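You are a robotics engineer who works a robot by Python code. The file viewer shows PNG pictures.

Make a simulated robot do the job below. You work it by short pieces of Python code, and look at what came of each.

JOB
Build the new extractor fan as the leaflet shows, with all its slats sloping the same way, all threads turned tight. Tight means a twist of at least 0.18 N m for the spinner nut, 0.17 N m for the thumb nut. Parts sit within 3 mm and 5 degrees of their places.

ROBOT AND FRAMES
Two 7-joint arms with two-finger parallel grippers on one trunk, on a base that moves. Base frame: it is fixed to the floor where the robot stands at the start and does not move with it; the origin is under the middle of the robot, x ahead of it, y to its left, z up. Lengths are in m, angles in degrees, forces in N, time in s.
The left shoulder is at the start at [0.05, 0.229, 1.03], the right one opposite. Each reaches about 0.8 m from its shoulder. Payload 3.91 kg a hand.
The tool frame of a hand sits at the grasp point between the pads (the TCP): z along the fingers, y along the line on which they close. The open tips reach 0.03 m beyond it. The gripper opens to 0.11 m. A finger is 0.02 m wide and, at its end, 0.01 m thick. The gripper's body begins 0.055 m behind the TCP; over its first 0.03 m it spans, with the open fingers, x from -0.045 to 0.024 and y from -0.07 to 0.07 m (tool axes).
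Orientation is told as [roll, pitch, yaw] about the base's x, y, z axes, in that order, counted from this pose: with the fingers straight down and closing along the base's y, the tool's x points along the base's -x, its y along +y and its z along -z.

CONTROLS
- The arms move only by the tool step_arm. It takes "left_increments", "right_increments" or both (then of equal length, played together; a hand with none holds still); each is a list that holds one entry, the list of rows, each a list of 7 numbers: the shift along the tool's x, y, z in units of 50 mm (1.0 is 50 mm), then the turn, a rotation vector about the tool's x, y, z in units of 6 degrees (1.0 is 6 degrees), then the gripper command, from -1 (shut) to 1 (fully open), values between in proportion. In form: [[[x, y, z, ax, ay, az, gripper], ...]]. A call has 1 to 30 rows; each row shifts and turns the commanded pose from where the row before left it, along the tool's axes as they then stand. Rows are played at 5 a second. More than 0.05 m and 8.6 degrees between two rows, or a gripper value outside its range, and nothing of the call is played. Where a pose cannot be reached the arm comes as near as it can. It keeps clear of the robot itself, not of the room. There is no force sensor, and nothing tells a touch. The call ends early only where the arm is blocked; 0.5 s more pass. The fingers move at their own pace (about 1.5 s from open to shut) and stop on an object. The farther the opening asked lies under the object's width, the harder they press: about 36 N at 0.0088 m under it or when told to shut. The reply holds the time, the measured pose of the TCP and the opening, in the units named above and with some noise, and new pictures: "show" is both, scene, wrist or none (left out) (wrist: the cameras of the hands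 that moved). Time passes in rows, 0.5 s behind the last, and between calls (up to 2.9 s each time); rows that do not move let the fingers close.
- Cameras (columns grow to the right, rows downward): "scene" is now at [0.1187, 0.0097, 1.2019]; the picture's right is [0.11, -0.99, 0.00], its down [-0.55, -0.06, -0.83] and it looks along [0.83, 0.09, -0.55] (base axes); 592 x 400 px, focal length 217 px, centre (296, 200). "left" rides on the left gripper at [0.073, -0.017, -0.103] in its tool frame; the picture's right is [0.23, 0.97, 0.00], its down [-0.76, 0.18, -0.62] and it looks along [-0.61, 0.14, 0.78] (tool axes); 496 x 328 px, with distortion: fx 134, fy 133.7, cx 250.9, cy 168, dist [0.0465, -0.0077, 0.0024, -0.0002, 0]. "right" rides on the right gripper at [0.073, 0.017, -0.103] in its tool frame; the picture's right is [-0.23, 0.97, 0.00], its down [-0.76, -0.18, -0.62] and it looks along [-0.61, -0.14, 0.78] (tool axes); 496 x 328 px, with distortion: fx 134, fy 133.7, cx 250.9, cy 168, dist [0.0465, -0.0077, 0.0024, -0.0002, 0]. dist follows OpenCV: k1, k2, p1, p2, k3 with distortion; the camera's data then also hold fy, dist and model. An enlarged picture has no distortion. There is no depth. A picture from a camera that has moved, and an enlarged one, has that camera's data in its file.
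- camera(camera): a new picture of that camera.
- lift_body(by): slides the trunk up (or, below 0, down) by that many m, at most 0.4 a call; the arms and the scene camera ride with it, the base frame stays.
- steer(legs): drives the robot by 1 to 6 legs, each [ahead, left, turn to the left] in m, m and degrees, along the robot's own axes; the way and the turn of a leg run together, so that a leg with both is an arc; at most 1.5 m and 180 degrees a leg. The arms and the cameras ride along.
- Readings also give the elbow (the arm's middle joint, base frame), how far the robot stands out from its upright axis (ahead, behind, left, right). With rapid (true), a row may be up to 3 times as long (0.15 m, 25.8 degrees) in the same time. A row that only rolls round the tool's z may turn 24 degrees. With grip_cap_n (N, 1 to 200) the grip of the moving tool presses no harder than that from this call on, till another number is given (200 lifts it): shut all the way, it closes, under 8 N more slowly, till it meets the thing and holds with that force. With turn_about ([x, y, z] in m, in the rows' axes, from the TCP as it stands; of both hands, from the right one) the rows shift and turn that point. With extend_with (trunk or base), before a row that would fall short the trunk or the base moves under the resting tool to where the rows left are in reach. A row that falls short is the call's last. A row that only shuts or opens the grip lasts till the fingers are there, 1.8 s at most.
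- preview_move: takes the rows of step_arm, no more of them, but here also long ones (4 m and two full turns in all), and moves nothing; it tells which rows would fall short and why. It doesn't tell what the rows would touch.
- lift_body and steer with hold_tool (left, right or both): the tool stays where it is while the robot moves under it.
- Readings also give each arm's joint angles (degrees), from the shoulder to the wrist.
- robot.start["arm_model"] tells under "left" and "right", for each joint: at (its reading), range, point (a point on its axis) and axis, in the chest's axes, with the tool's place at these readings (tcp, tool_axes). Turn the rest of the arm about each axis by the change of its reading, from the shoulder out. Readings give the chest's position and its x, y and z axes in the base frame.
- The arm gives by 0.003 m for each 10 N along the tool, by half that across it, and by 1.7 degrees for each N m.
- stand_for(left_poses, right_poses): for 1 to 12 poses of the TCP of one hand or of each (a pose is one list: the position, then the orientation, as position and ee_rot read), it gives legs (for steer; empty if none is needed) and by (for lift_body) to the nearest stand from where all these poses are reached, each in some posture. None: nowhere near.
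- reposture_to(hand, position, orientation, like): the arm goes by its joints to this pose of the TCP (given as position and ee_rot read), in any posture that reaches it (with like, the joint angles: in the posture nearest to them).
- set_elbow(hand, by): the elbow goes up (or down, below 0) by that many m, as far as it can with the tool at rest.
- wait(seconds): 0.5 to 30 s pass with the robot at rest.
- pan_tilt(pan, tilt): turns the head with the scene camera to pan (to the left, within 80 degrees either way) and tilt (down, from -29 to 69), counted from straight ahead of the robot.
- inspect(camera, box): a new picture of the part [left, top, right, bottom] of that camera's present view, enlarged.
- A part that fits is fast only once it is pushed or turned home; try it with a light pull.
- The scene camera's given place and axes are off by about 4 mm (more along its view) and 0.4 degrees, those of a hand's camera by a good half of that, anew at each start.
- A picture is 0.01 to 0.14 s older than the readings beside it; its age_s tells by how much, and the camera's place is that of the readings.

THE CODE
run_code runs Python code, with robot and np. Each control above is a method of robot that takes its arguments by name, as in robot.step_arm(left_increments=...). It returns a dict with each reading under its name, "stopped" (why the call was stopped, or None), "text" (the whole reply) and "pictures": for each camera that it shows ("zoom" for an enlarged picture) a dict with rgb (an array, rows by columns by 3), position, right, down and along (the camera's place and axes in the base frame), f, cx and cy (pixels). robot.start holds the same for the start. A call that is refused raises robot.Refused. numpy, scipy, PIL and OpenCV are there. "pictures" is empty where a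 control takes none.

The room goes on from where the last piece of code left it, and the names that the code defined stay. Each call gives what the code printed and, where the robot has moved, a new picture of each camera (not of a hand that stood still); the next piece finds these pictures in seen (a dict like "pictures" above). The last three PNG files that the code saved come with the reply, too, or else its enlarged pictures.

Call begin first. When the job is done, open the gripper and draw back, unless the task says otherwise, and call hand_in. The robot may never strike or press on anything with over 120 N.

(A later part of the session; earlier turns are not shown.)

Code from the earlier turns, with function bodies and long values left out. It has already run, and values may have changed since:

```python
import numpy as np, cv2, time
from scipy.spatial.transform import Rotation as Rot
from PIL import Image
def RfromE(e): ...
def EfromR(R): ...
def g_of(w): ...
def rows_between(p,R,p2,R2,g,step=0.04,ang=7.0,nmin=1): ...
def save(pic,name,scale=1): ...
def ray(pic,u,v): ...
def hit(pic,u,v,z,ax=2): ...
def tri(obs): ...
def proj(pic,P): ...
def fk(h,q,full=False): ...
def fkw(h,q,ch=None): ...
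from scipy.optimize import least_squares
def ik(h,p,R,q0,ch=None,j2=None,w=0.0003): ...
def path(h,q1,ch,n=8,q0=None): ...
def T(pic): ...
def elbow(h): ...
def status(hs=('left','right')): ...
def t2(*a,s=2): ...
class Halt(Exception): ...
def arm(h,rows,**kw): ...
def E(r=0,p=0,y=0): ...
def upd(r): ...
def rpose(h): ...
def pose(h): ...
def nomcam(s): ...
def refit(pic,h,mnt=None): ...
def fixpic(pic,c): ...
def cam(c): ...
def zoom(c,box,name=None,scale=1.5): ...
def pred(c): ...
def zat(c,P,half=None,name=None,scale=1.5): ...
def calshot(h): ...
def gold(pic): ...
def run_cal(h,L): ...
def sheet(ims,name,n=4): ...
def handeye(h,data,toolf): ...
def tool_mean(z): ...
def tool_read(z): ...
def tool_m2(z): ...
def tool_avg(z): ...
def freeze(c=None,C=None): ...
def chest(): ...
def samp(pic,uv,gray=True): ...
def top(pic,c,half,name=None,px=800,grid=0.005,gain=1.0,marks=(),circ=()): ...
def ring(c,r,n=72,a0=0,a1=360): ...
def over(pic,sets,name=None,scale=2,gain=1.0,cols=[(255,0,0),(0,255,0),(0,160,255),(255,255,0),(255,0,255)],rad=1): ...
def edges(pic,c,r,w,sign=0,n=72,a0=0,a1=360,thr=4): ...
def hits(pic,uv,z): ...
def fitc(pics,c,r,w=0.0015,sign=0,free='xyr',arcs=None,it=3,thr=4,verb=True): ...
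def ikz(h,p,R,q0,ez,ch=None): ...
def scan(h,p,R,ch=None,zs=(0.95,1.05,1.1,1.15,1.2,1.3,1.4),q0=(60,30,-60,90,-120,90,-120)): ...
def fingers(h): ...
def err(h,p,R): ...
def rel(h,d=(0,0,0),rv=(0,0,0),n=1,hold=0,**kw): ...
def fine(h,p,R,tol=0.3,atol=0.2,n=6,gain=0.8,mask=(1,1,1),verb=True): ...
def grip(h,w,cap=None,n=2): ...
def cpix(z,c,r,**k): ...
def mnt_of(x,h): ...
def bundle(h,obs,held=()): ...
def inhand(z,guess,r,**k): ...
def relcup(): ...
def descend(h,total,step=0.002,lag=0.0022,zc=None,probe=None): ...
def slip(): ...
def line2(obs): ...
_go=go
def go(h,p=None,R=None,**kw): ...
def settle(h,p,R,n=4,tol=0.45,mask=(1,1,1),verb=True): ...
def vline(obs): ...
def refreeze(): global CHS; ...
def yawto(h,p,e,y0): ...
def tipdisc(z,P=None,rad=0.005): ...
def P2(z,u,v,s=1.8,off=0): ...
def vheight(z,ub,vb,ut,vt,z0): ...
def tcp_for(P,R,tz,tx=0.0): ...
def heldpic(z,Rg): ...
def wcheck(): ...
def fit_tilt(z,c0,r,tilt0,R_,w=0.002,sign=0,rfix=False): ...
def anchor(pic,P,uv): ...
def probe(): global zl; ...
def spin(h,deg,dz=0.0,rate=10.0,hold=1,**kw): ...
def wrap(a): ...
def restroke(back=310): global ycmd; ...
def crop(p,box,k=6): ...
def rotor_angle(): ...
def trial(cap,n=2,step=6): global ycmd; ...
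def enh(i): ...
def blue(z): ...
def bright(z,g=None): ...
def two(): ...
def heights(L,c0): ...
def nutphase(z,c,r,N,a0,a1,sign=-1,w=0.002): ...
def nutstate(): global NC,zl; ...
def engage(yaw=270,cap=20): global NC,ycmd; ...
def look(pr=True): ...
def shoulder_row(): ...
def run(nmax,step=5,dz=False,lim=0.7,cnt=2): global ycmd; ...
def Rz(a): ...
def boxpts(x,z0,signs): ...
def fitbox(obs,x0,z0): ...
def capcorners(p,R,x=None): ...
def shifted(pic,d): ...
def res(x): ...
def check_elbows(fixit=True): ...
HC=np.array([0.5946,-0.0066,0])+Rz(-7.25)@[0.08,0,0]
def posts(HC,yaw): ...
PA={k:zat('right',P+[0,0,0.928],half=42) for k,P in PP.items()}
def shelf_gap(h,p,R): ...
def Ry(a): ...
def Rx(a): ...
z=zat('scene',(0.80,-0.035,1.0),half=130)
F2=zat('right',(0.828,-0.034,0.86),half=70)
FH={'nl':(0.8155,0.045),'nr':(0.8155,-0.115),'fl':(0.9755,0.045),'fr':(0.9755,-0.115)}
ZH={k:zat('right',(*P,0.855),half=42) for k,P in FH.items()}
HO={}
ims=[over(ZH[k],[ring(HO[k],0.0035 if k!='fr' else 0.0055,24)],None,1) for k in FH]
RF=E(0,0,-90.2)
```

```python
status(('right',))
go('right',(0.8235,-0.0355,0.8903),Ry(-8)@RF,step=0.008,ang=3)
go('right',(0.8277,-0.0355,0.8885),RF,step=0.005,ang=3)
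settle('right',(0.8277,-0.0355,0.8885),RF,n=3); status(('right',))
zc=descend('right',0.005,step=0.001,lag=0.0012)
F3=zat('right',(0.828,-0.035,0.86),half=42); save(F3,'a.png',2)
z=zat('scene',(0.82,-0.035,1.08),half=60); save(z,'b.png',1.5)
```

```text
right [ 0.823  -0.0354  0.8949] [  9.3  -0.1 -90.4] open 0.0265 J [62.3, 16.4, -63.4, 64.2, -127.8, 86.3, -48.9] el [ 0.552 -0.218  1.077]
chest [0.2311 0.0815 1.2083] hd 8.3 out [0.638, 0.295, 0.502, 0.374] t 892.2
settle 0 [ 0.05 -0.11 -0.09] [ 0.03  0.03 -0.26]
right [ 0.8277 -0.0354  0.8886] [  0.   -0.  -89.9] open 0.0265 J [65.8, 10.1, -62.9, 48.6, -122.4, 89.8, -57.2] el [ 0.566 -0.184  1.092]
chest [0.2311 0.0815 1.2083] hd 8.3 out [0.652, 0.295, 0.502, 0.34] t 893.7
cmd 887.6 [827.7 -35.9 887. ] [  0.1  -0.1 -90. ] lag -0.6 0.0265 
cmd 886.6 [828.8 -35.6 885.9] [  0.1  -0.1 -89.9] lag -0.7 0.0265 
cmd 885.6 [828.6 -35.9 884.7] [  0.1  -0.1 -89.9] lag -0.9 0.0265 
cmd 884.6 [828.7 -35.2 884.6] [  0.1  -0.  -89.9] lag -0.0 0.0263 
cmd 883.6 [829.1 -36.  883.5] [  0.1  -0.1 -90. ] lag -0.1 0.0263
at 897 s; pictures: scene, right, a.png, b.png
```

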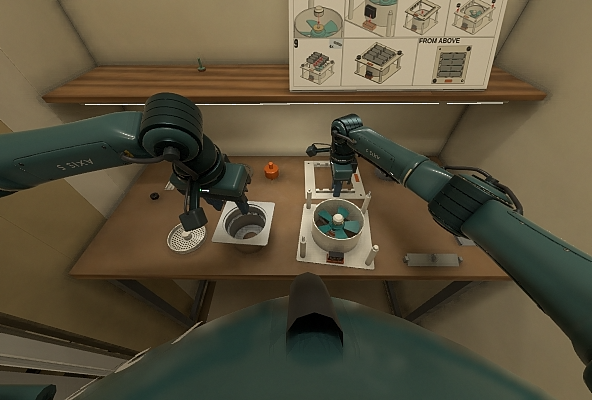

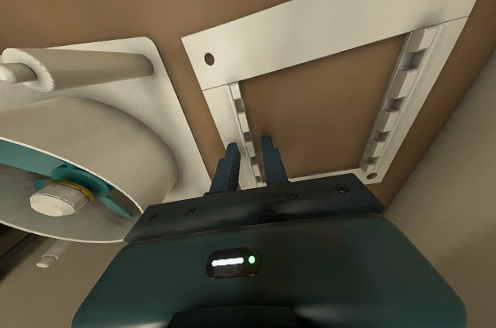

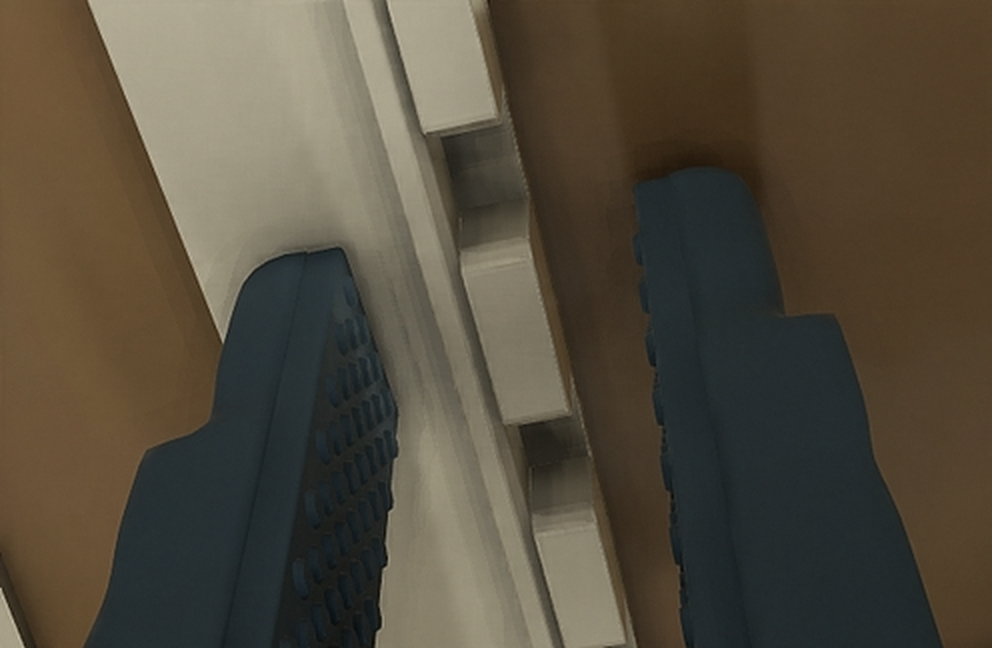

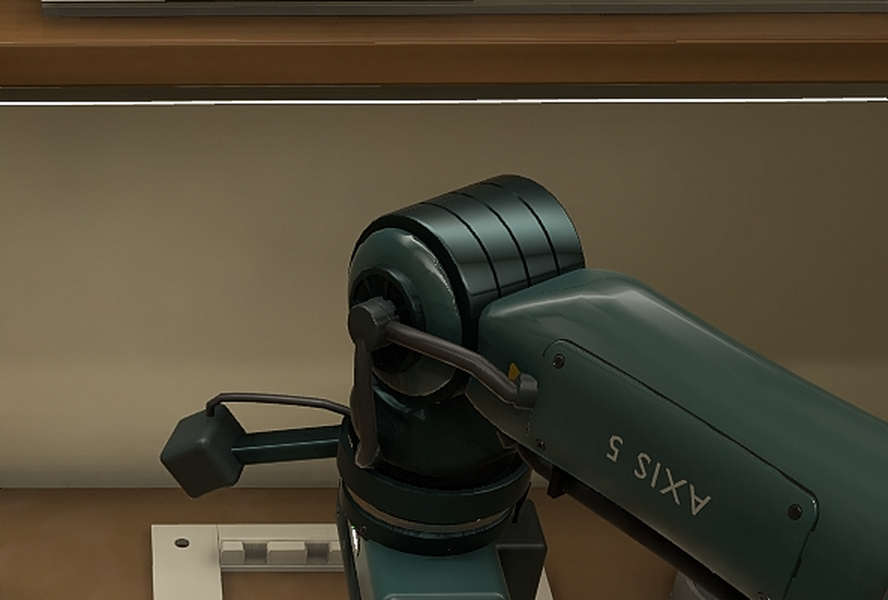

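```python
rel('right',[-0.0007,0,0.001],hold=1); print(pose('right')[0])
grip('right',0,cap=15,n=5); grip('right',0,cap=200,n=3)
pF,RFg=pose('right'); print(pF,EfromR(RFg))
def holes(guess,zt,name=None):
    out={};ims=[]
    for k,P in guess.items():
        z=zat('right',(P[0],P[1],zt),half=42)
        r0=0.0036 if k!='fr' else 0.0059
        try: c,r=fitc([z],(P[0],P[1],zt),r0,w=0.003,sign=1)
        except Exception as e: print(k,e);c=np.array([P[0],P[1],zt])
        out[k]=(c,z);ims.append(over(z,[ring(c,r0,24)],None,1))
    if name: Image.fromarray(np.vstack([np.hstack(ims[:2]),np.hstack(ims[2:])])).save(name)
    return out
H0=holes(HO,0.8550,'a.png')
print([np.linalg.norm(H0[a][0]-H0[b][0]).round(4) for a,b in(('nl','fl'),('fl','fr'),('nl','fr'))])
rel('right',[0,0,0.008],n=3,hold=2); status(('right',))
z=zat('scene',(0.88,-0.035,0.87),half=60); save(z,'b.png',1.5)
Lz=zat('left',(0.88,0.0,0.86),half=60); save(Lz,'c.png',2)
```

```text
[ 0.827  -0.0355  0.8835]
opening 0.0097
opening 0.0092
[ 0.8271 -0.0356  0.8839] [  0.1117  -0.1407 -90.0017]
circle mm [814.18  45.41 855.     3.65] n [72] mad 0.027
circle mm [ 814.38 -114.3   855.      4.69] n [4] mad 0.041
numpy/_core/fromnumeric.py:3860: RuntimeWarning: Mean of empty slice.
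  return _methods._mean(a, axis=axis, dtype=dtype,
numpy/_core/_methods.py:144: RuntimeWarning: invalid value encountered in scalar divide
  ret = ret.dtype.type(ret / rcount)
circle mm [974.03  44.1  855.     3.6 ] n [0] mad nan
circle mm [ 974.38 -114.58  855.      5.97] n [72] mad 0.039
[np.float64(0.1599), np.float64(0.1587), np.float64(0.2264)]
right [ 0.8273 -0.0344  0.8929] [ -0.   -0.1 -90. ] open 0.0092 J [66.2, 10.2, -63.0, 49.1, -122.1, 90.4, -56.8] el [ 0.565 -0.184  1.092]
chest [0.2311 0.0815 1.2078] hd 8.3 out [0.652, 0.295, 0.502, 0.341] t 901.1
at 901 s; pictures: scene, right, a.png, b.png, c.png
```

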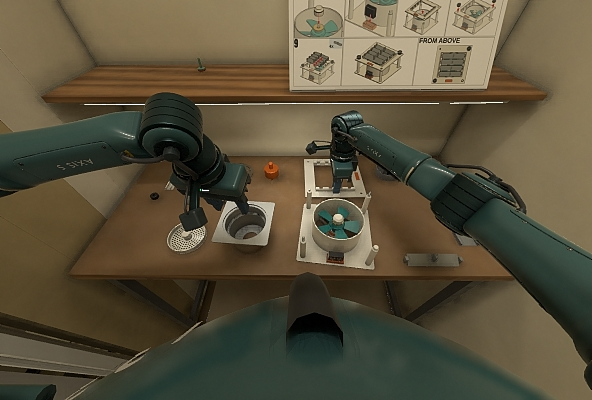

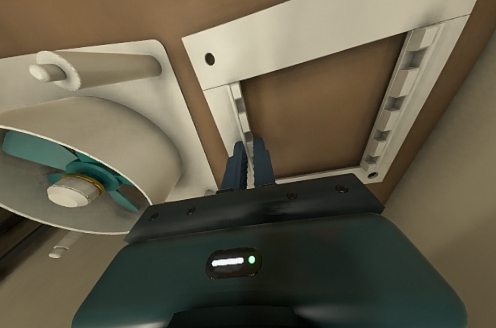

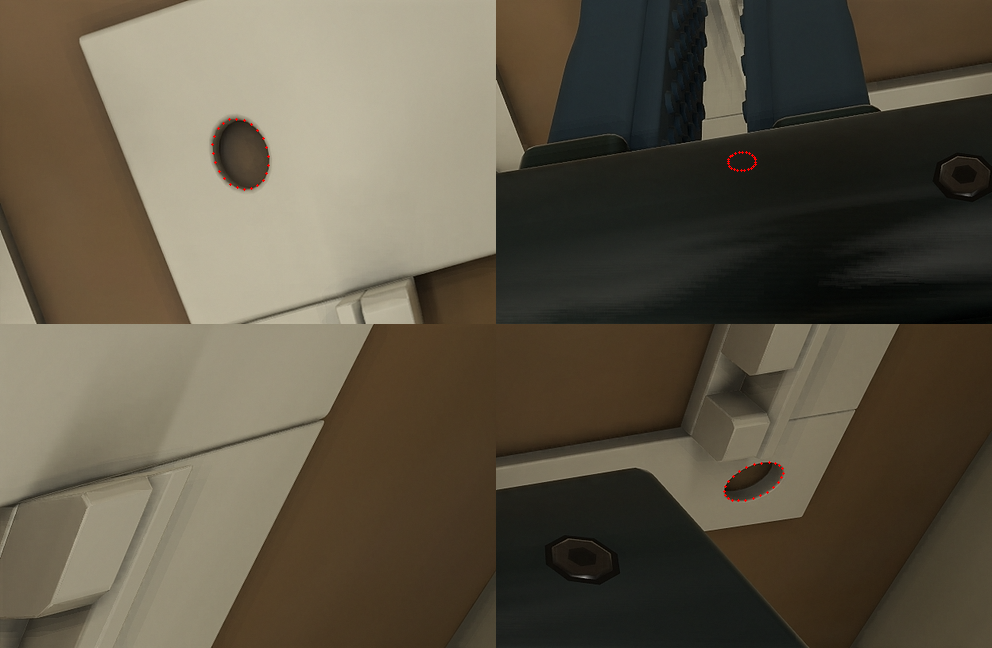

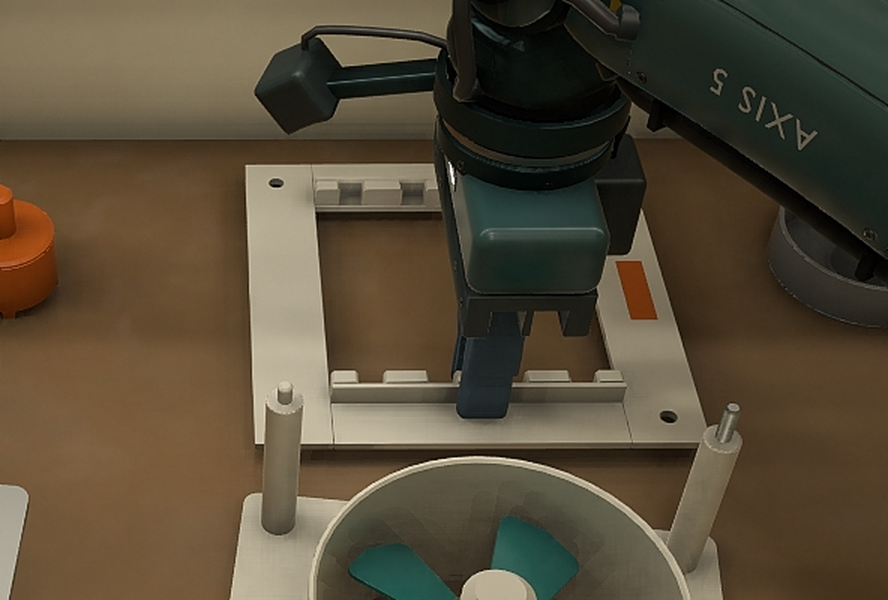

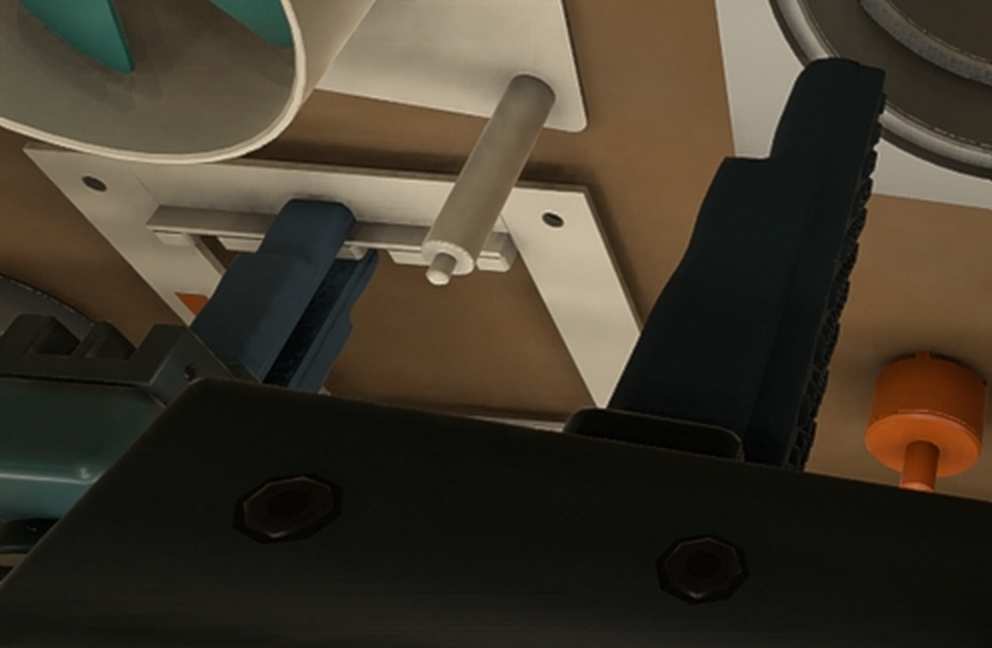

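```python
def holeinhand(k='fr',name=None):
    p,R=pose('right');P=p+R@RFg.T@(H0[k][0]-pF)
    z=zat('right',P,half=42); q=dict(z);q['tool']=(pF,RFg);q=refit(q,'right')
    c,r=fitc([q],H0[k][0],0.0059 if k=='fr' else 0.0036,w=0.003,sign=0,verb=False)
    if name: over(q,[ring(H0[k][0],0.0059 if k=='fr' else 0.0036,24)],name,1.5)
    print(k,'shift mm',((c-H0[k][0])*1000).round(2),'r',round(r*1000,2)); return c
holeinhand('fr');holeinhand('nl')
WP=[(0.827,0.8925,10),(0.820,0.91,19),(0.808,0.95,17),(0.798,0.975,14),(0.775,0.985,8),(0.74,0.992,0)]
print([shelf_gap('right',(u,-0.0355,z),Ry(-t)@RF).round(4) for u,z,t in WP])
_go('right',(0.8265,-0.0355,0.891),Ry(-4)@RF,step=0.01,ang=2,fix=0)
_go('right',(0.826,-0.0355,0.892),Ry(-10)@RF,step=0.01,ang=2.5,fix=0); status(('right',))
for u,z,t in WP[1:4]:
    go('right',(u,-0.0355,z),Ry(-t)@RF,step=0.01,ang=2.5); print(pose('right')[0])
holeinhand('fr','a.png');status(('right',))
```

```text
fr shift mm [0.06 0.02 0.  ] r 5.98
nl shift mm [ 0.39 -0.12  0.  ] r 3.31
[np.float64(0.0072), np.float64(0.0249), np.float64(0.0139), np.float64(0.0111), np.float64(0.0083), np.float64(0.0201)]
right [ 0.8257 -0.0357  0.891 ] [ 10.1   0.3 -90.4] open 0.0092 J [61.2, 16.1, -62.1, 63.8, -129.4, 85.4, -49.6] el [ 0.551 -0.216  1.071]
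chest [0.2311 0.0815 1.2092] hd 8.3 out [0.64, 0.295, 0.503, 0.372] t 903.1
[ 0.8205 -0.0335  0.9107]
[ 0.8068 -0.0364  0.9482]
[ 0.7986 -0.0353  0.977 ]
fr shift mm [-0.05  0.56  0.  ] r 5.96
right [ 0.7986 -0.0353  0.977 ] [ 14.4   0.  -90.3] open 0.0092 J [64.9, 22.4, -60.3, 82.3, -127.5, 95.3, -41.2] el [ 0.552 -0.25   1.095]
chest [0.2311 0.0815 1.2092] hd 8.3 out [0.608, 0.295, 0.503, 0.404] t 906.9
at 907 s; pictures: scene, right, a.png
```

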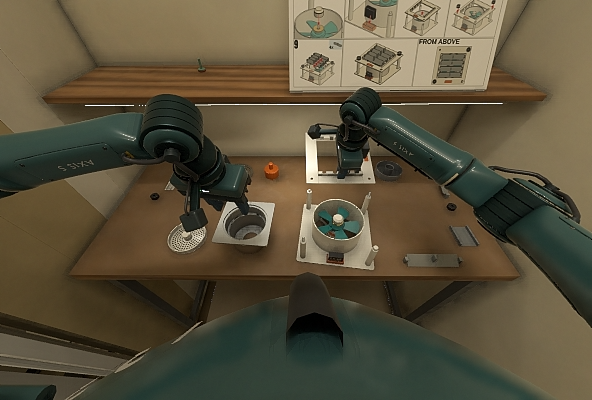

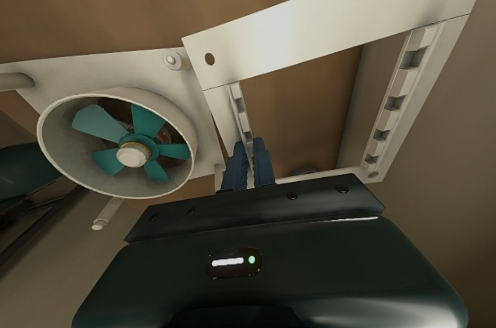

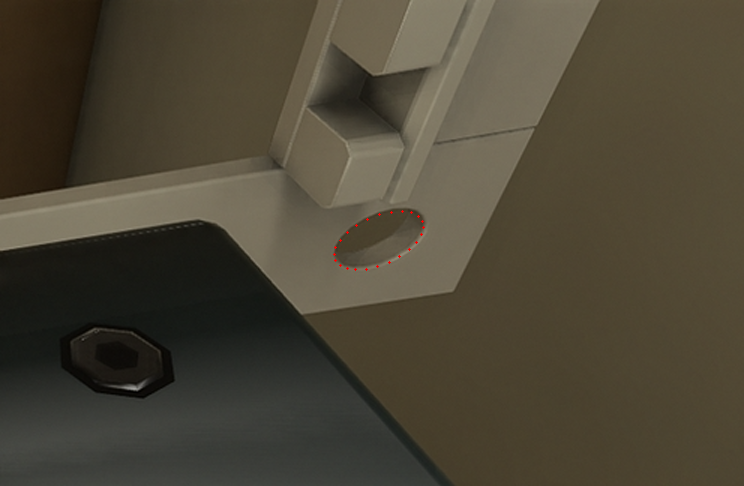

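```python
for u,z,t in WP[4:]:
    go('right',(u,-0.0355,z),Ry(-t)@RF,step=0.015,ang=3)
FC=(H0['nl'][0]+H0['fr'][0])/2; d=H0['fr'][0]-H0['nl'][0]; fy=np.degrees(np.arctan2(d[1],d[0]))+45; print(FC,fy)
def frame_tcp(HC,yaw,ztop):
    Q=Rz(yaw-90-fy); return np.r_[HC[:2],ztop]-Q@(FC-pF),Q@RFg
pt,Rt=frame_tcp(HC,-7.25,0.962); print(pt,EfromR(Rt))
go('right',(0.71,0.0,0.992),E(0,0,-140),step=0.015,ang=4)
go('right',pt,Rt,step=0.015,ang=4); status()
z=zat('scene',(0.675,-0.017,0.93),half=62); save(z,'a.png',2)
```

```text
[ 0.8943 -0.0346  0.855 ] 0.038731145094075714
[0.6815 0.0501 0.9909] [  0.1117  -0.1407 172.7095]
left [0.6242 0.221  1.0369] [ -0.3 -15.2 -10.1] open 0.0462 J [83.0, 46.3, -80.0, 127.6, -105.1, 91.4, -110.4] el [0.506 0.519 1.187]
right [0.6812 0.0529 0.9901] [  0.4   0.1 173. ] open 0.0092 J [73.2, 17.3, -74.1, 93.1, -105.9, 101.6, 79.0] el [ 0.573 -0.22   1.126]
chest [0.2311 0.0815 1.2091] hd 8.3 out [0.549, 0.295, 0.503, 0.366] t 916.7
at 917 s; pictures: scene, right, a.png
```

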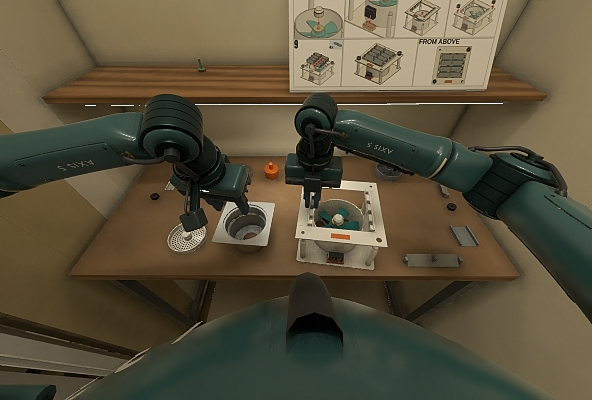

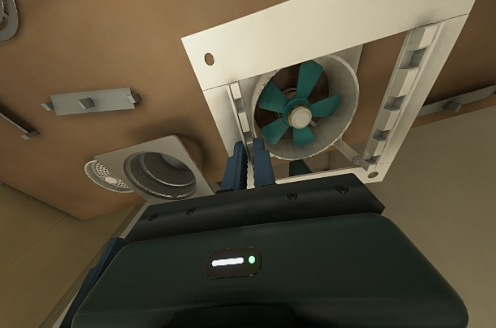

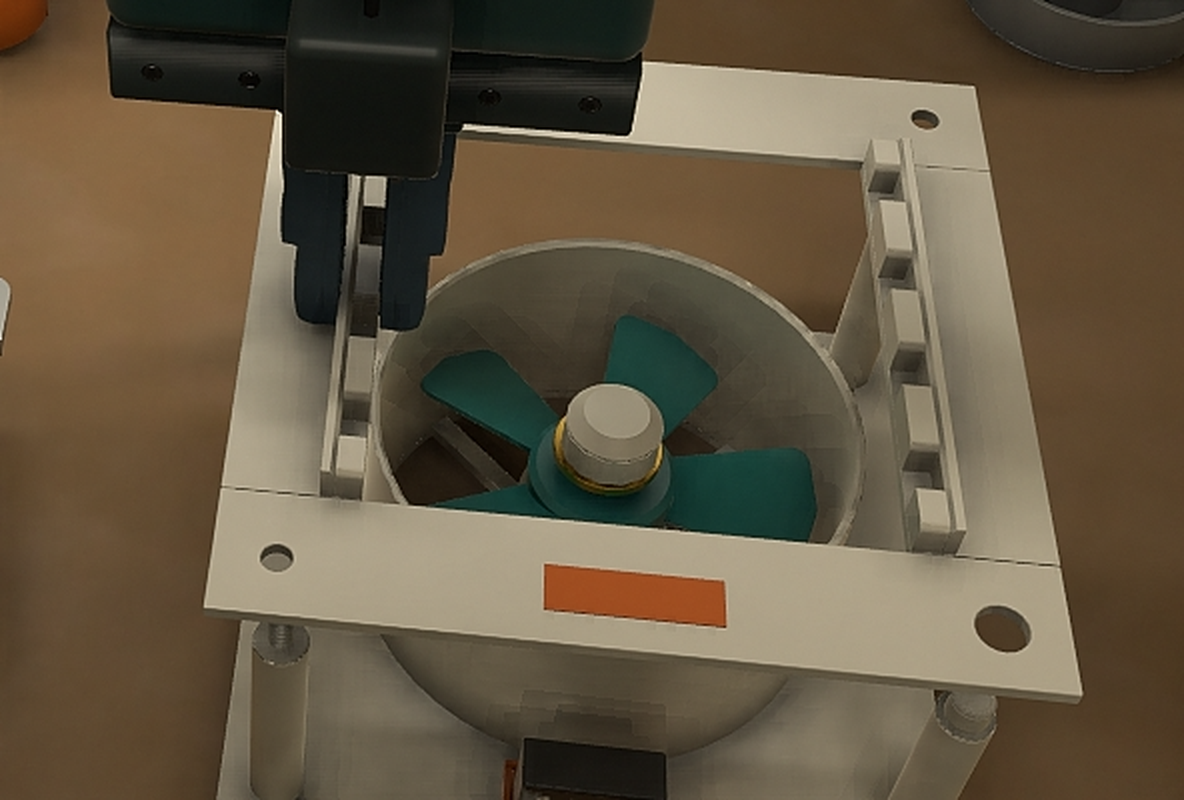

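```python
tips={'FL':(162,162),'BL':(257,156),'FR':(236,171),'BR':(261,197)}
def res(x):
    P=posts(np.r_[x[:2]/1000,0],x[2]);o=[]
    for k,uv in tips.items():
        zt=x[3] if k in('FL','BR') else x[4]
        Q=P[k]+[0,0,zt/1000];d=np.linalg.norm(Q-PA[k]['position'])
        o+=list((proj(PA[k],Q)[0]-uv)/PA[k]['f']*d*1000)
    return o
s=least_squares(res,[674,-17,-7.25,941,932]);print(s.x.round(2),s.fun.round(2))
HCr=np.r_[s.x[:2]/1000,0];hyaw=s.x[2];zst=s.x[3]/1000;zpin=s.x[4]/1000
pt,Rt=frame_tcp(HCr,hyaw,zst+0.003+0.005); print(pt)
go('right',pt,Rt,step=0.01); settle('right',pt,Rt)
PP=posts(HCr,hyaw)
B1=zat('right',PP['BL']+[0,0,zpin+0.008],half=42); 
D1=zat('right',HCr+[0,0,0.915],half=75)
over(B1,[ring(PP['BL']+[0,0,zpin],0.002,24),ring(PP['BL']+[0,0,zst+0.008],0.0036,24)],'a.png',2)
c,r=fitc([D1],HCr+[0,0,0.917],0.066,w=0.003,sign=0,free='xyz');over(D1,[ring(c,r,90)],'b.png',2)
z=zat('scene',(0.675,-0.017,0.93),half=62); save(z,'c.png',2)
```

```text
[674.75 -16.82  -7.33 941.88 932.02] [ 0.2  -0.1  -0.14 -0.31  0.16  0.06 -0.33  0.53]
[0.6823 0.05   0.9788]
settle 3 [0.02 0.92 0.49] [-0.1   0.18  0.17]
circle mm [672.55 -18.14 916.55  66.  ] n [47] mad 0.065
at 920 s; pictures: scene, right, a.png, b.png, c.png
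```

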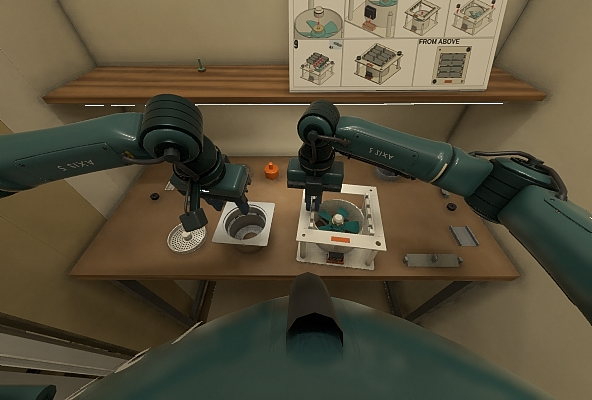

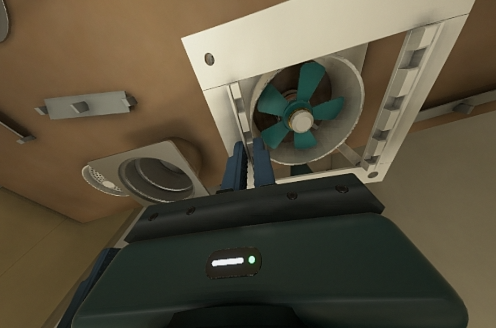

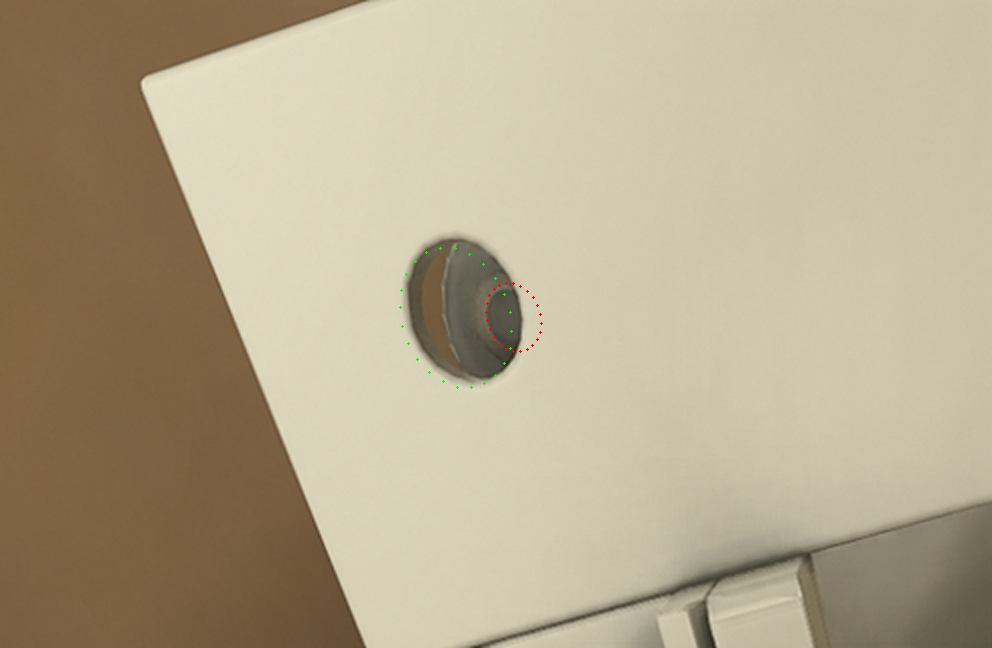

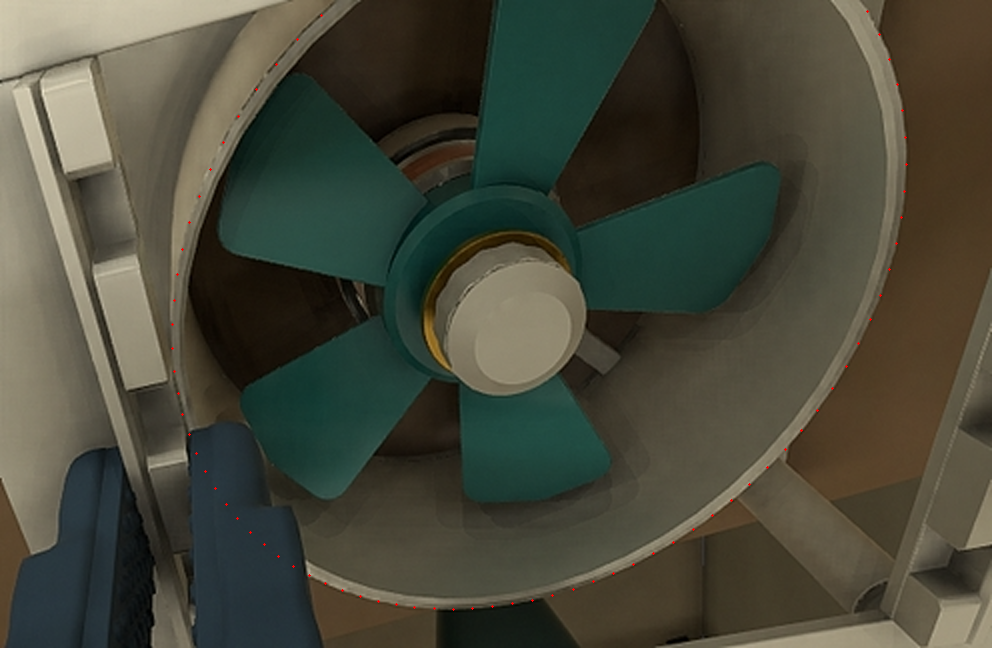

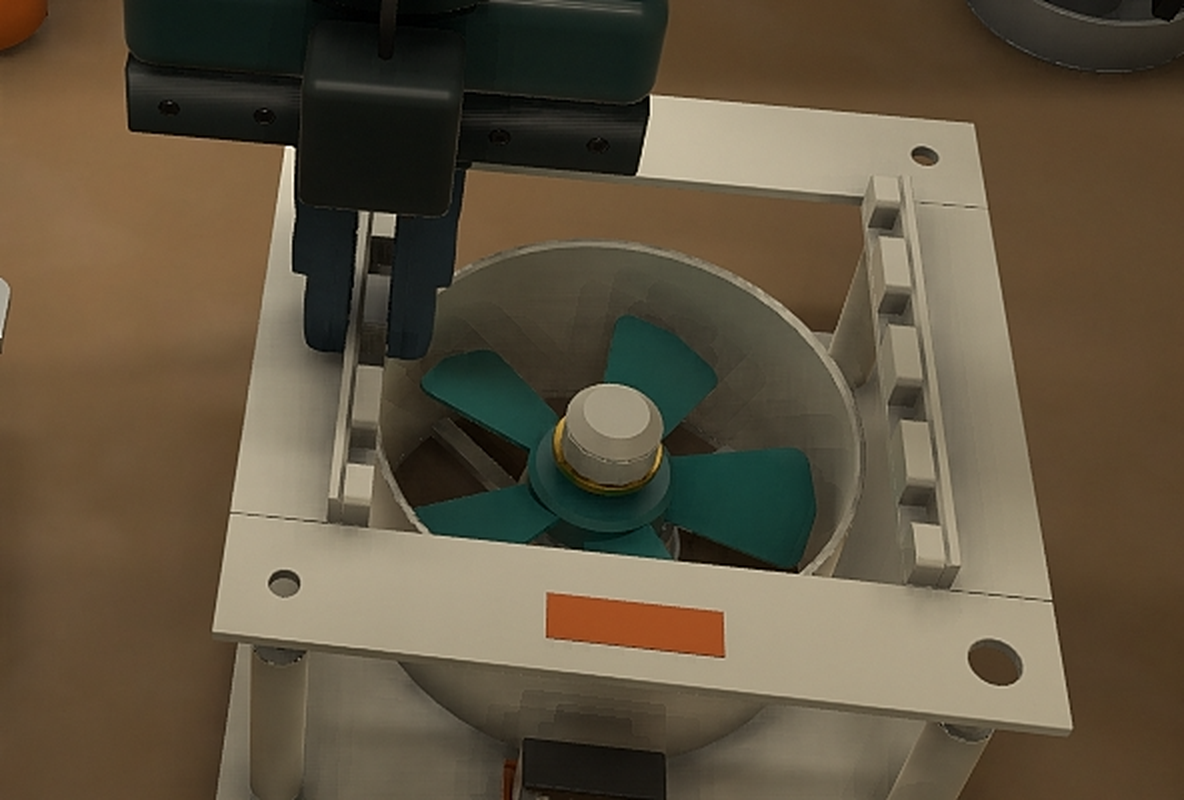

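```python
Zs=zat('scene',(0.60,-0.007,0.925),half=56)
zt=pose('right')[0][2]-0.0289
def hfit(Z,uv,z,r,w,**k):
    return fitc([Z],hit(Z,*uv,z),r,w=w,**k)[0]
save(Zs,'a.png',2)
Zw=z
hFL=hfit(Zw,(142,291.5),zt,0.0036,0.002,sign=1); hFR=hfit(Zw,(497.5,331),zt,0.0059,0.002,sign=1); hBR=hfit(Zw,(462,77.5),zt,0.0036,0.002,sign=1)
nut=hfit(Zw,(307.5,206),0.923,0.0075,0.002,sign=0)
for a,b in((hFL,hFR),(hFR,hBR),(hFL,hBR)):
    d=b-a;print(np.linalg.norm(d).round(4),np.degrees(np.arctan2(d[1],d[0])).round(2))
print('frame centre',(hFL+hBR)/2,'nut',nut)
top(Zs,(0.60,-0.007,0.9255),0.11,'b.png',px=1100,grid=0.01,circ=[(*hFL[:2],0.007),(*hFR[:2],0.007)]);
```

```text
circle mm [604.58  65.4  949.43   3.77] n [72] mad 0.04
circle mm [583.99 -94.93 949.43   6.05] n [72] mad 0.03
circle mm [ 744.64 -115.82  949.43    3.74] n [72] mad 0.054
circle mm [675.37 -24.99 923.     8.77] n [68] mad 0.09
0.1616 -97.32
0.162 -7.41
0.229 -52.3
frame centre [ 0.6746 -0.0252  0.9494] nut [ 0.6754 -0.025   0.923 ]
at 920 s; pictures: a.png, b.png
```

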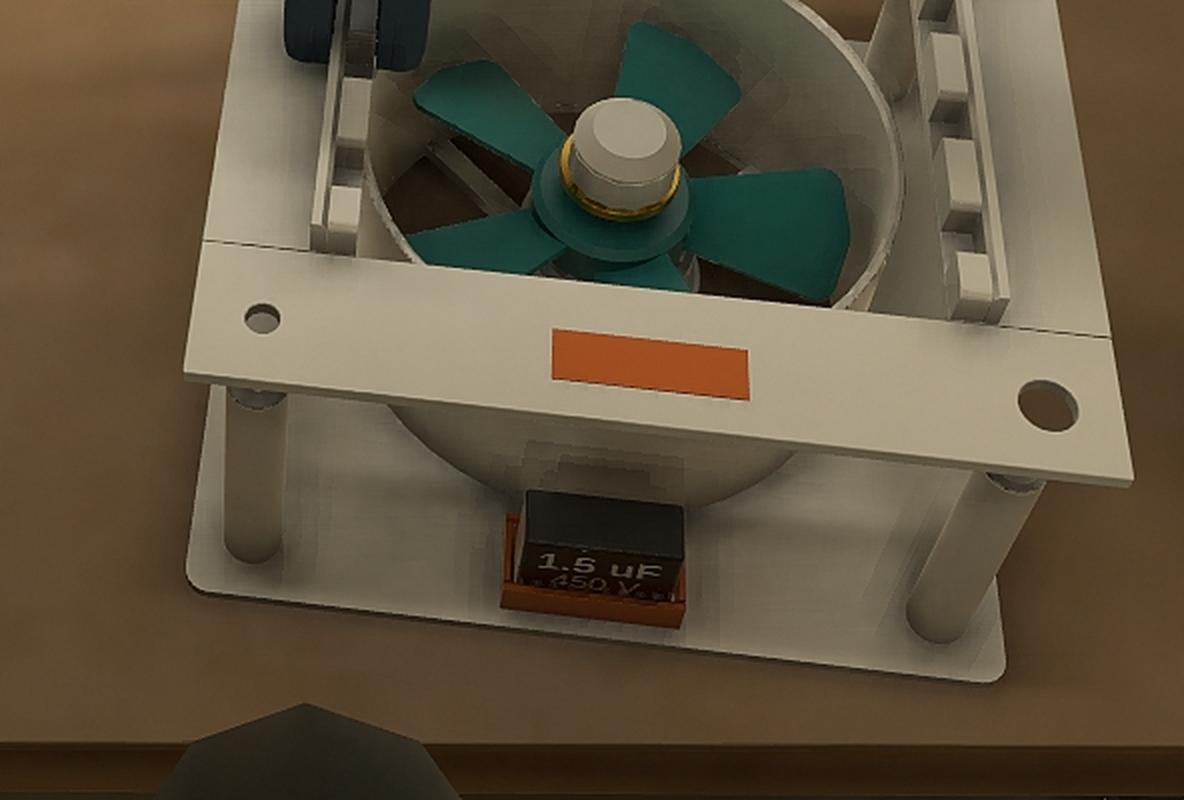

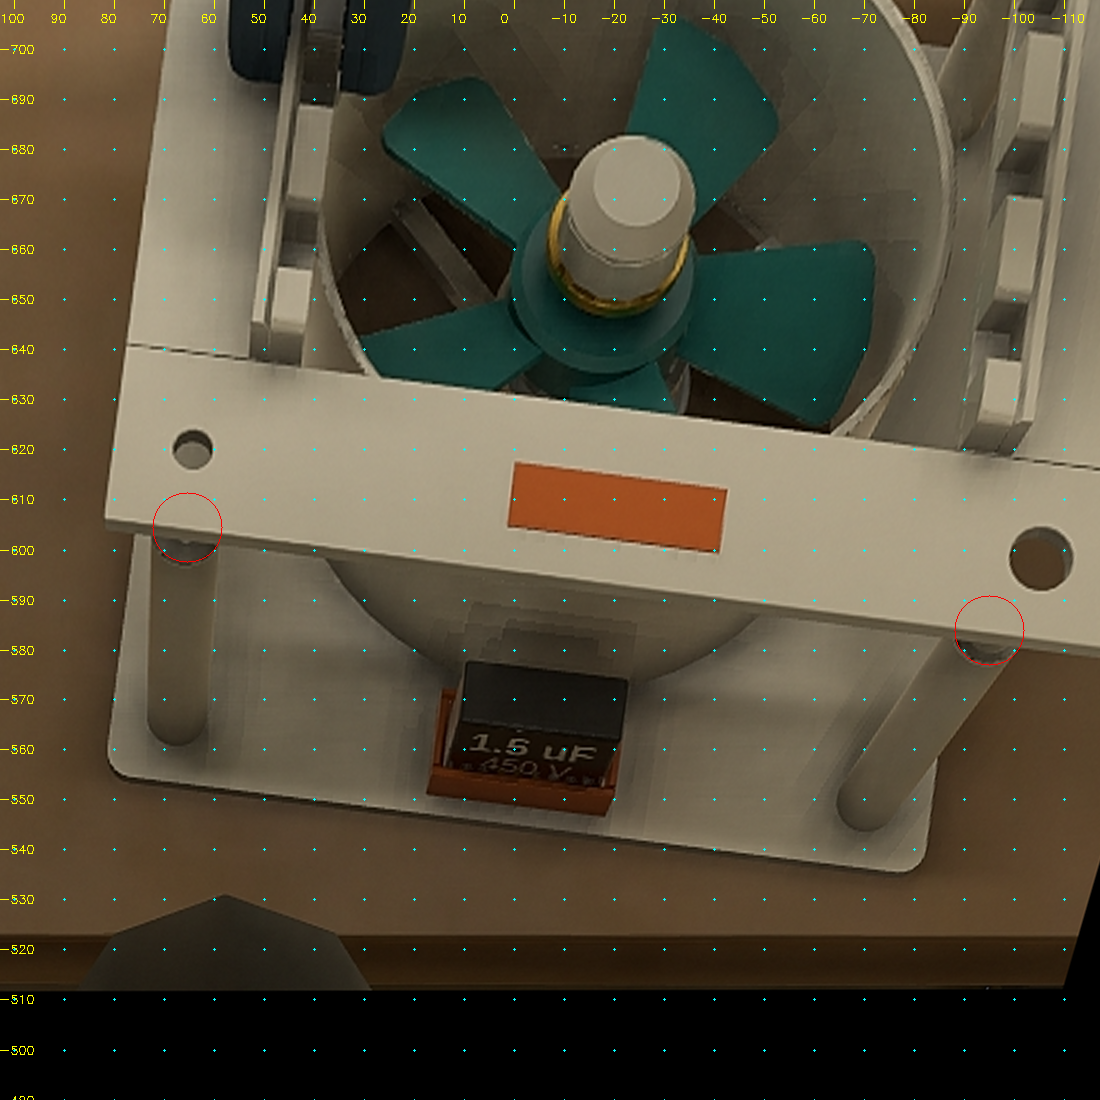

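```python
rel('right',[-0.0002,0.0002,0],hold=0)
zc=descend('right',0.009,step=0.0015,lag=0.0015)
holeinhand('fr'); 
z=zat('scene',(0.675,-0.017,0.93),half=62); save(z,'a.png',2)
```

```text
cmd 976.8 [682.2  49.9 976.3] [ -0.1   0.  172.6] lag -0.5 0.0092 
cmd 975.3 [683.4  50.8 975.4] [ -0.1   0.  172.5] lag 0.1 0.0092 
cmd 973.8 [683.6  50.4 973.5] [  0.1   0.1 172.4] lag -0.3 0.0092 
cmd 972.3 [682.5  50.8 972.5] [ -0.1   0.1 172.5] lag 0.1 0.0092 
cmd 970.8 [682.5  49.3 970.3] [ -0.    0.  172.4] lag -0.5 0.0092 
cmd 969.3 [682.9  49.5 970.3] [ -0.1   0.1 172.4] lag 1.0 0.0092 
fr shift mm [-0.2  1.1  0. ] r 6.0
at 923 s; pictures: scene, right, a.png
```

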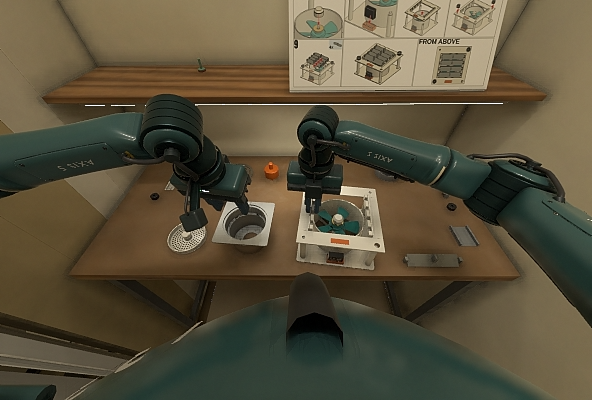

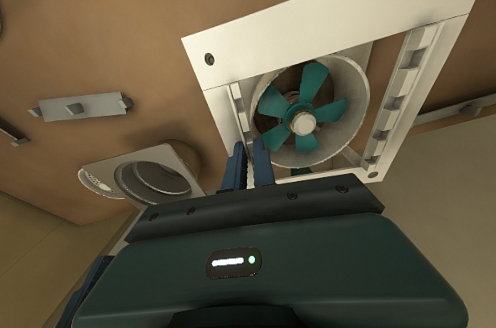

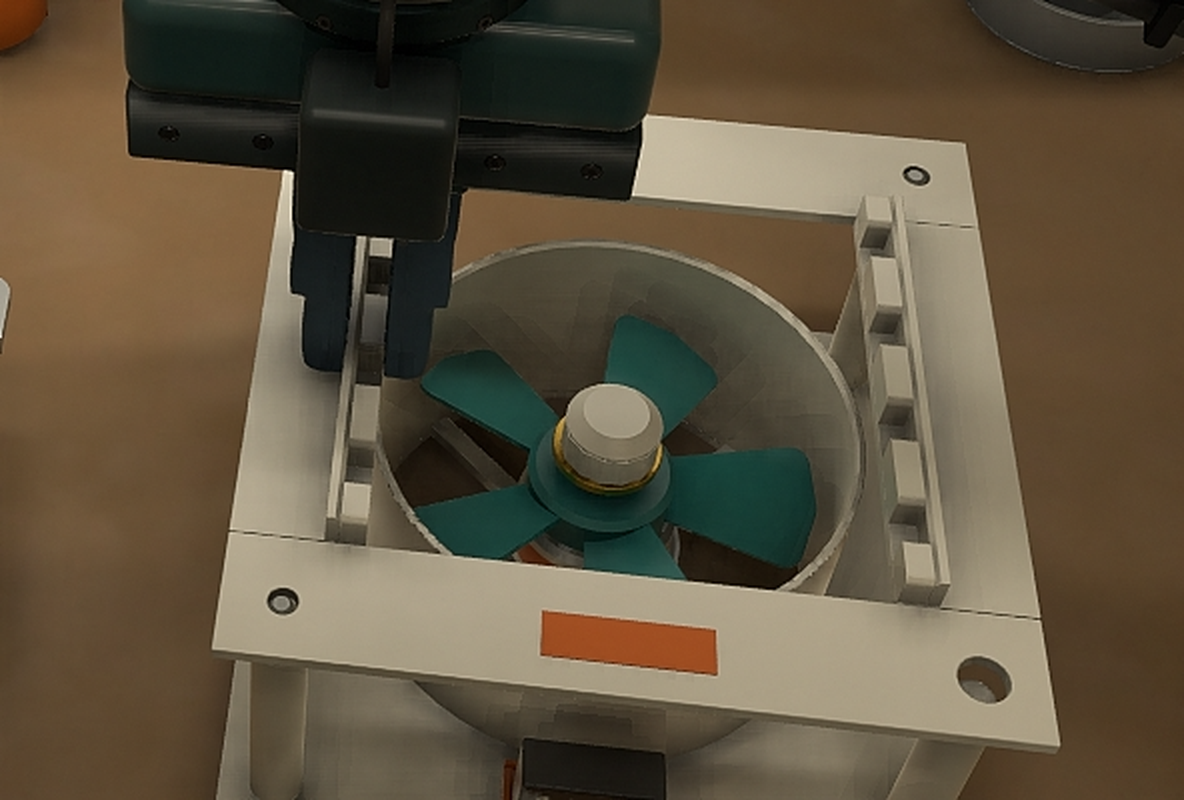

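```python
zc=descend('right',0.018,step=0.0015,lag=0.0024,zc=zc)
holeinhand('fr'); 
z=zat('scene',(0.675,-0.017,0.93),half=62); save(z,'a.png',2)
B1=zat('right',PP['BL']+[0,0,zpin],half=42);save(B1,'b.png',1.5)
```

```text
cmd 967.8 [681.5  50.  968.7] [ -0.1   0.1 172.5] lag 0.9 0.0092 
cmd 966.3 [683.   50.2 967.6] [ -0.1   0.1 172.4] lag 1.3 0.0092 
cmd 964.8 [682.6  50.6 965.8] [ -0.    0.  172.5] lag 1.0 0.0092 
cmd 963.3 [681.9  50.6 964.1] [ -0.1   0.1 172.5] lag 0.8 0.0092 
cmd 961.8 [682.2  50.  963.3] [ -0.1   0.1 172.5] lag 1.5 0.0092 
cmd 960.3 [682.1  49.8 960.7] [ -0.    0.1 172.5] lag 0.4 0.0092 
cmd 958.8 [681.9  49.9 958.6] [ -0.    0.  172.4] lag -0.2 0.0092 
cmd 957.3 [681.9  49.9 957.9] [  0.3  -0.1 172.5] lag 0.6 0.0092 
cmd 955.8 [682.   50.2 957.9] [  0.2  -0.1 172.5] lag 2.1 0.0092 
cmd 954.3 [682.   50.2 957.9] [  0.2  -0.1 172.6] lag 3.6 0.0092 
fr shift mm [0.24 0.62 0.  ] r 6.17
at 929 s; pictures: scene, right, a.png, b.png
```

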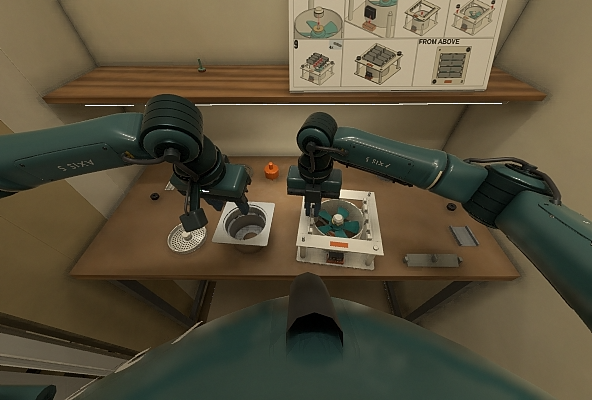

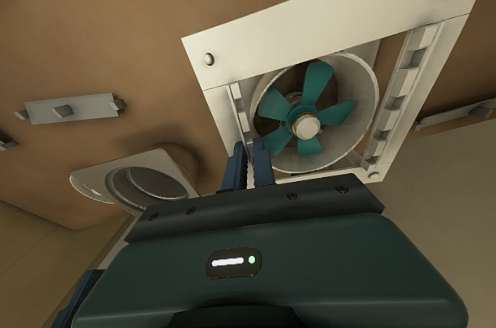

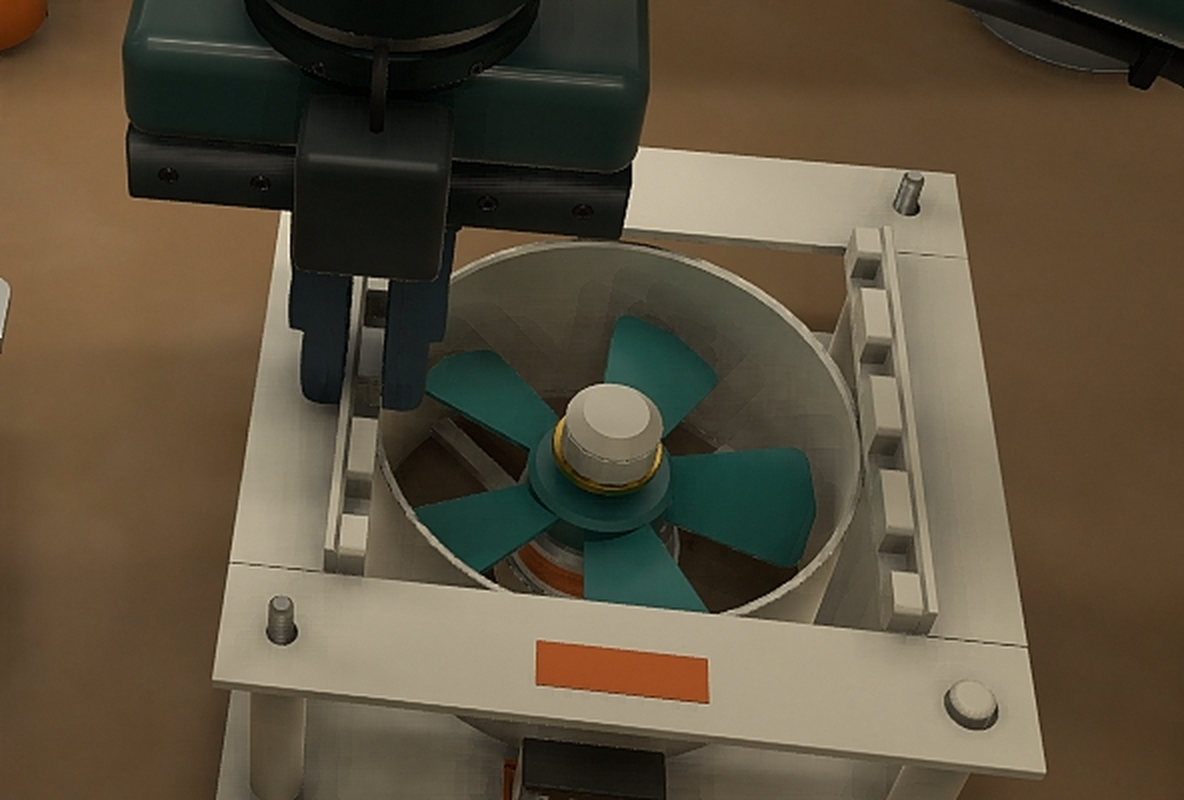

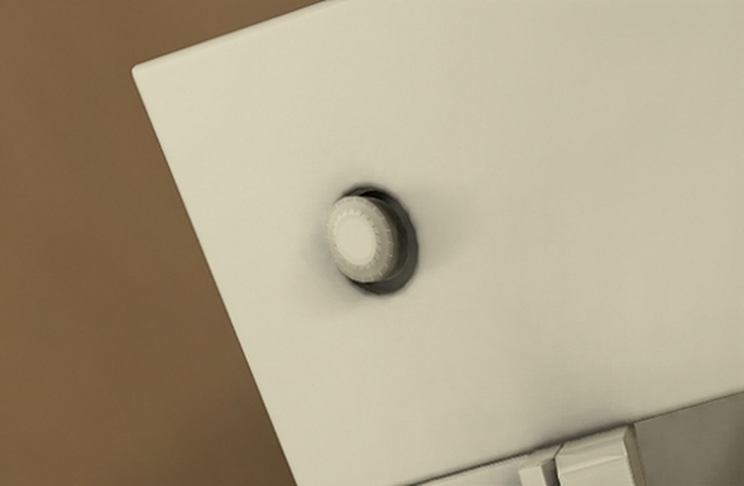

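```python
rel('right',[0,0,0.003],hold=1)
grip('right',0.022,n=4)
p,R=pose('right'); go('right',p+[0,0,0.035],R,step=0.012)
z=zat('scene',(0.675,-0.017,0.93),half=62); save(z,'a.png',2)
for y in (-90,-60):
    scan('right',(0.756,-0.37,0.885),E(0,0,y),zs=(0.95,1.0,1.05),q0=(50,30,-20,60,-150,95,-50))
scan('right',(0.744,-0.106,0.965),E(0,0,-160),zs=(1.0,1.05,1.1,1.15),q0=(60,10,-50,60,-120,95,30))
scan('left',(0.605,0.0725,0.965),E(0,0,100),zs=(1.0,1.05,1.1,1.15),q0=(85,10,-85,80,-87,95,0))
z=zat('scene',(0.756,-0.37,0.86),half=49); save(z,'b.png',1.5)
```

```text
opening 0.0219
right (0.756, -0.37, 0.885) [  0.   0. -90.]
    [  40.   25.    6.   63. -164.  107. -106.] err 0.0 0.0 el [ 0.476 -0.282  1.008] wr [ 0.756 -0.37   1.075]
    [  40.   25.    6.   63. -164.  107. -106.] err 0.0 0.0 el [ 0.476 -0.282  1.008] wr [ 0.756 -0.37   1.075]
    [  43.   42.  -25.   63. -133.   97.  -91.] err 0.0 0.0 el [ 0.457 -0.348  1.05 ] wr [ 0.756 -0.37   1.075]
right (0.756, -0.37, 0.885) [  0.   0. -60.]
    [  40.   25.    6.   63. -164.  107. -136.] err 0.0 0.0 el [ 0.476 -0.282  1.008] wr [ 0.756 -0.37   1.075]
    [  40.   25.    6.   63. -164.  107. -136.] err 0.0 0.0 el [ 0.476 -0.282  1.008] wr [ 0.756 -0.37   1.075]
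    [  43.   42.  -25.   63. -133.   97. -121.] err 0.0 0.0 el [ 0.457 -0.348  1.05 ] wr [ 0.756 -0.37   1.075]
right (0.744, -0.106, 0.965) [   0.    0. -160.]
    [  51.   24.  -39.   88. -131.  115.   18.] err 0.0 0.0 el [ 0.515 -0.263  1.04 ] wr [ 0.744 -0.106  1.155]
    [  53.   26.  -42.   88. -127.  113.   20.] err 0.0 0.0 el [ 0.517 -0.273  1.05 ] wr [ 0.744 -0.106  1.155]
    [  64.   34.  -61.   88. -113.  102.   26.] err 0.0 0.0 el [ 0.526 -0.305  1.1  ] wr [ 0.744 -0.106  1.155]
    [  76.   37.  -79.   88. -101.   92.   29.] err 0.0 0.0 el [ 0.533 -0.32   1.15 ] wr [ 0.744 -0.106  1.155]
left (0.605, 0.0725, 0.965) [  0.   0. 100.]
    [  55.    9.  -63.  104. -122.  115.   -0.] err 0.0 0.0 el [0.538 0.341 1.038] wr [0.605 0.072 1.155]
    [  57.   10.  -66.  104. -119.  112.    1.] err 0.0 0.0 el [0.545 0.348 1.05 ] wr [0.605 0.072 1.155]
    [  68.   14.  -77.  104. -109.  102.    6.] err 0.0 0.0 el [0.566 0.366 1.1  ] wr [0.605 0.072 1.155]
    [  79.   15.  -88.  104. -101.   92.    9.] err 0.0 0.0 el [0.579 0.372 1.15 ] wr [0.605 0.072 1.155]
at 931 s; pictures: scene, right, a.png, b.png
```

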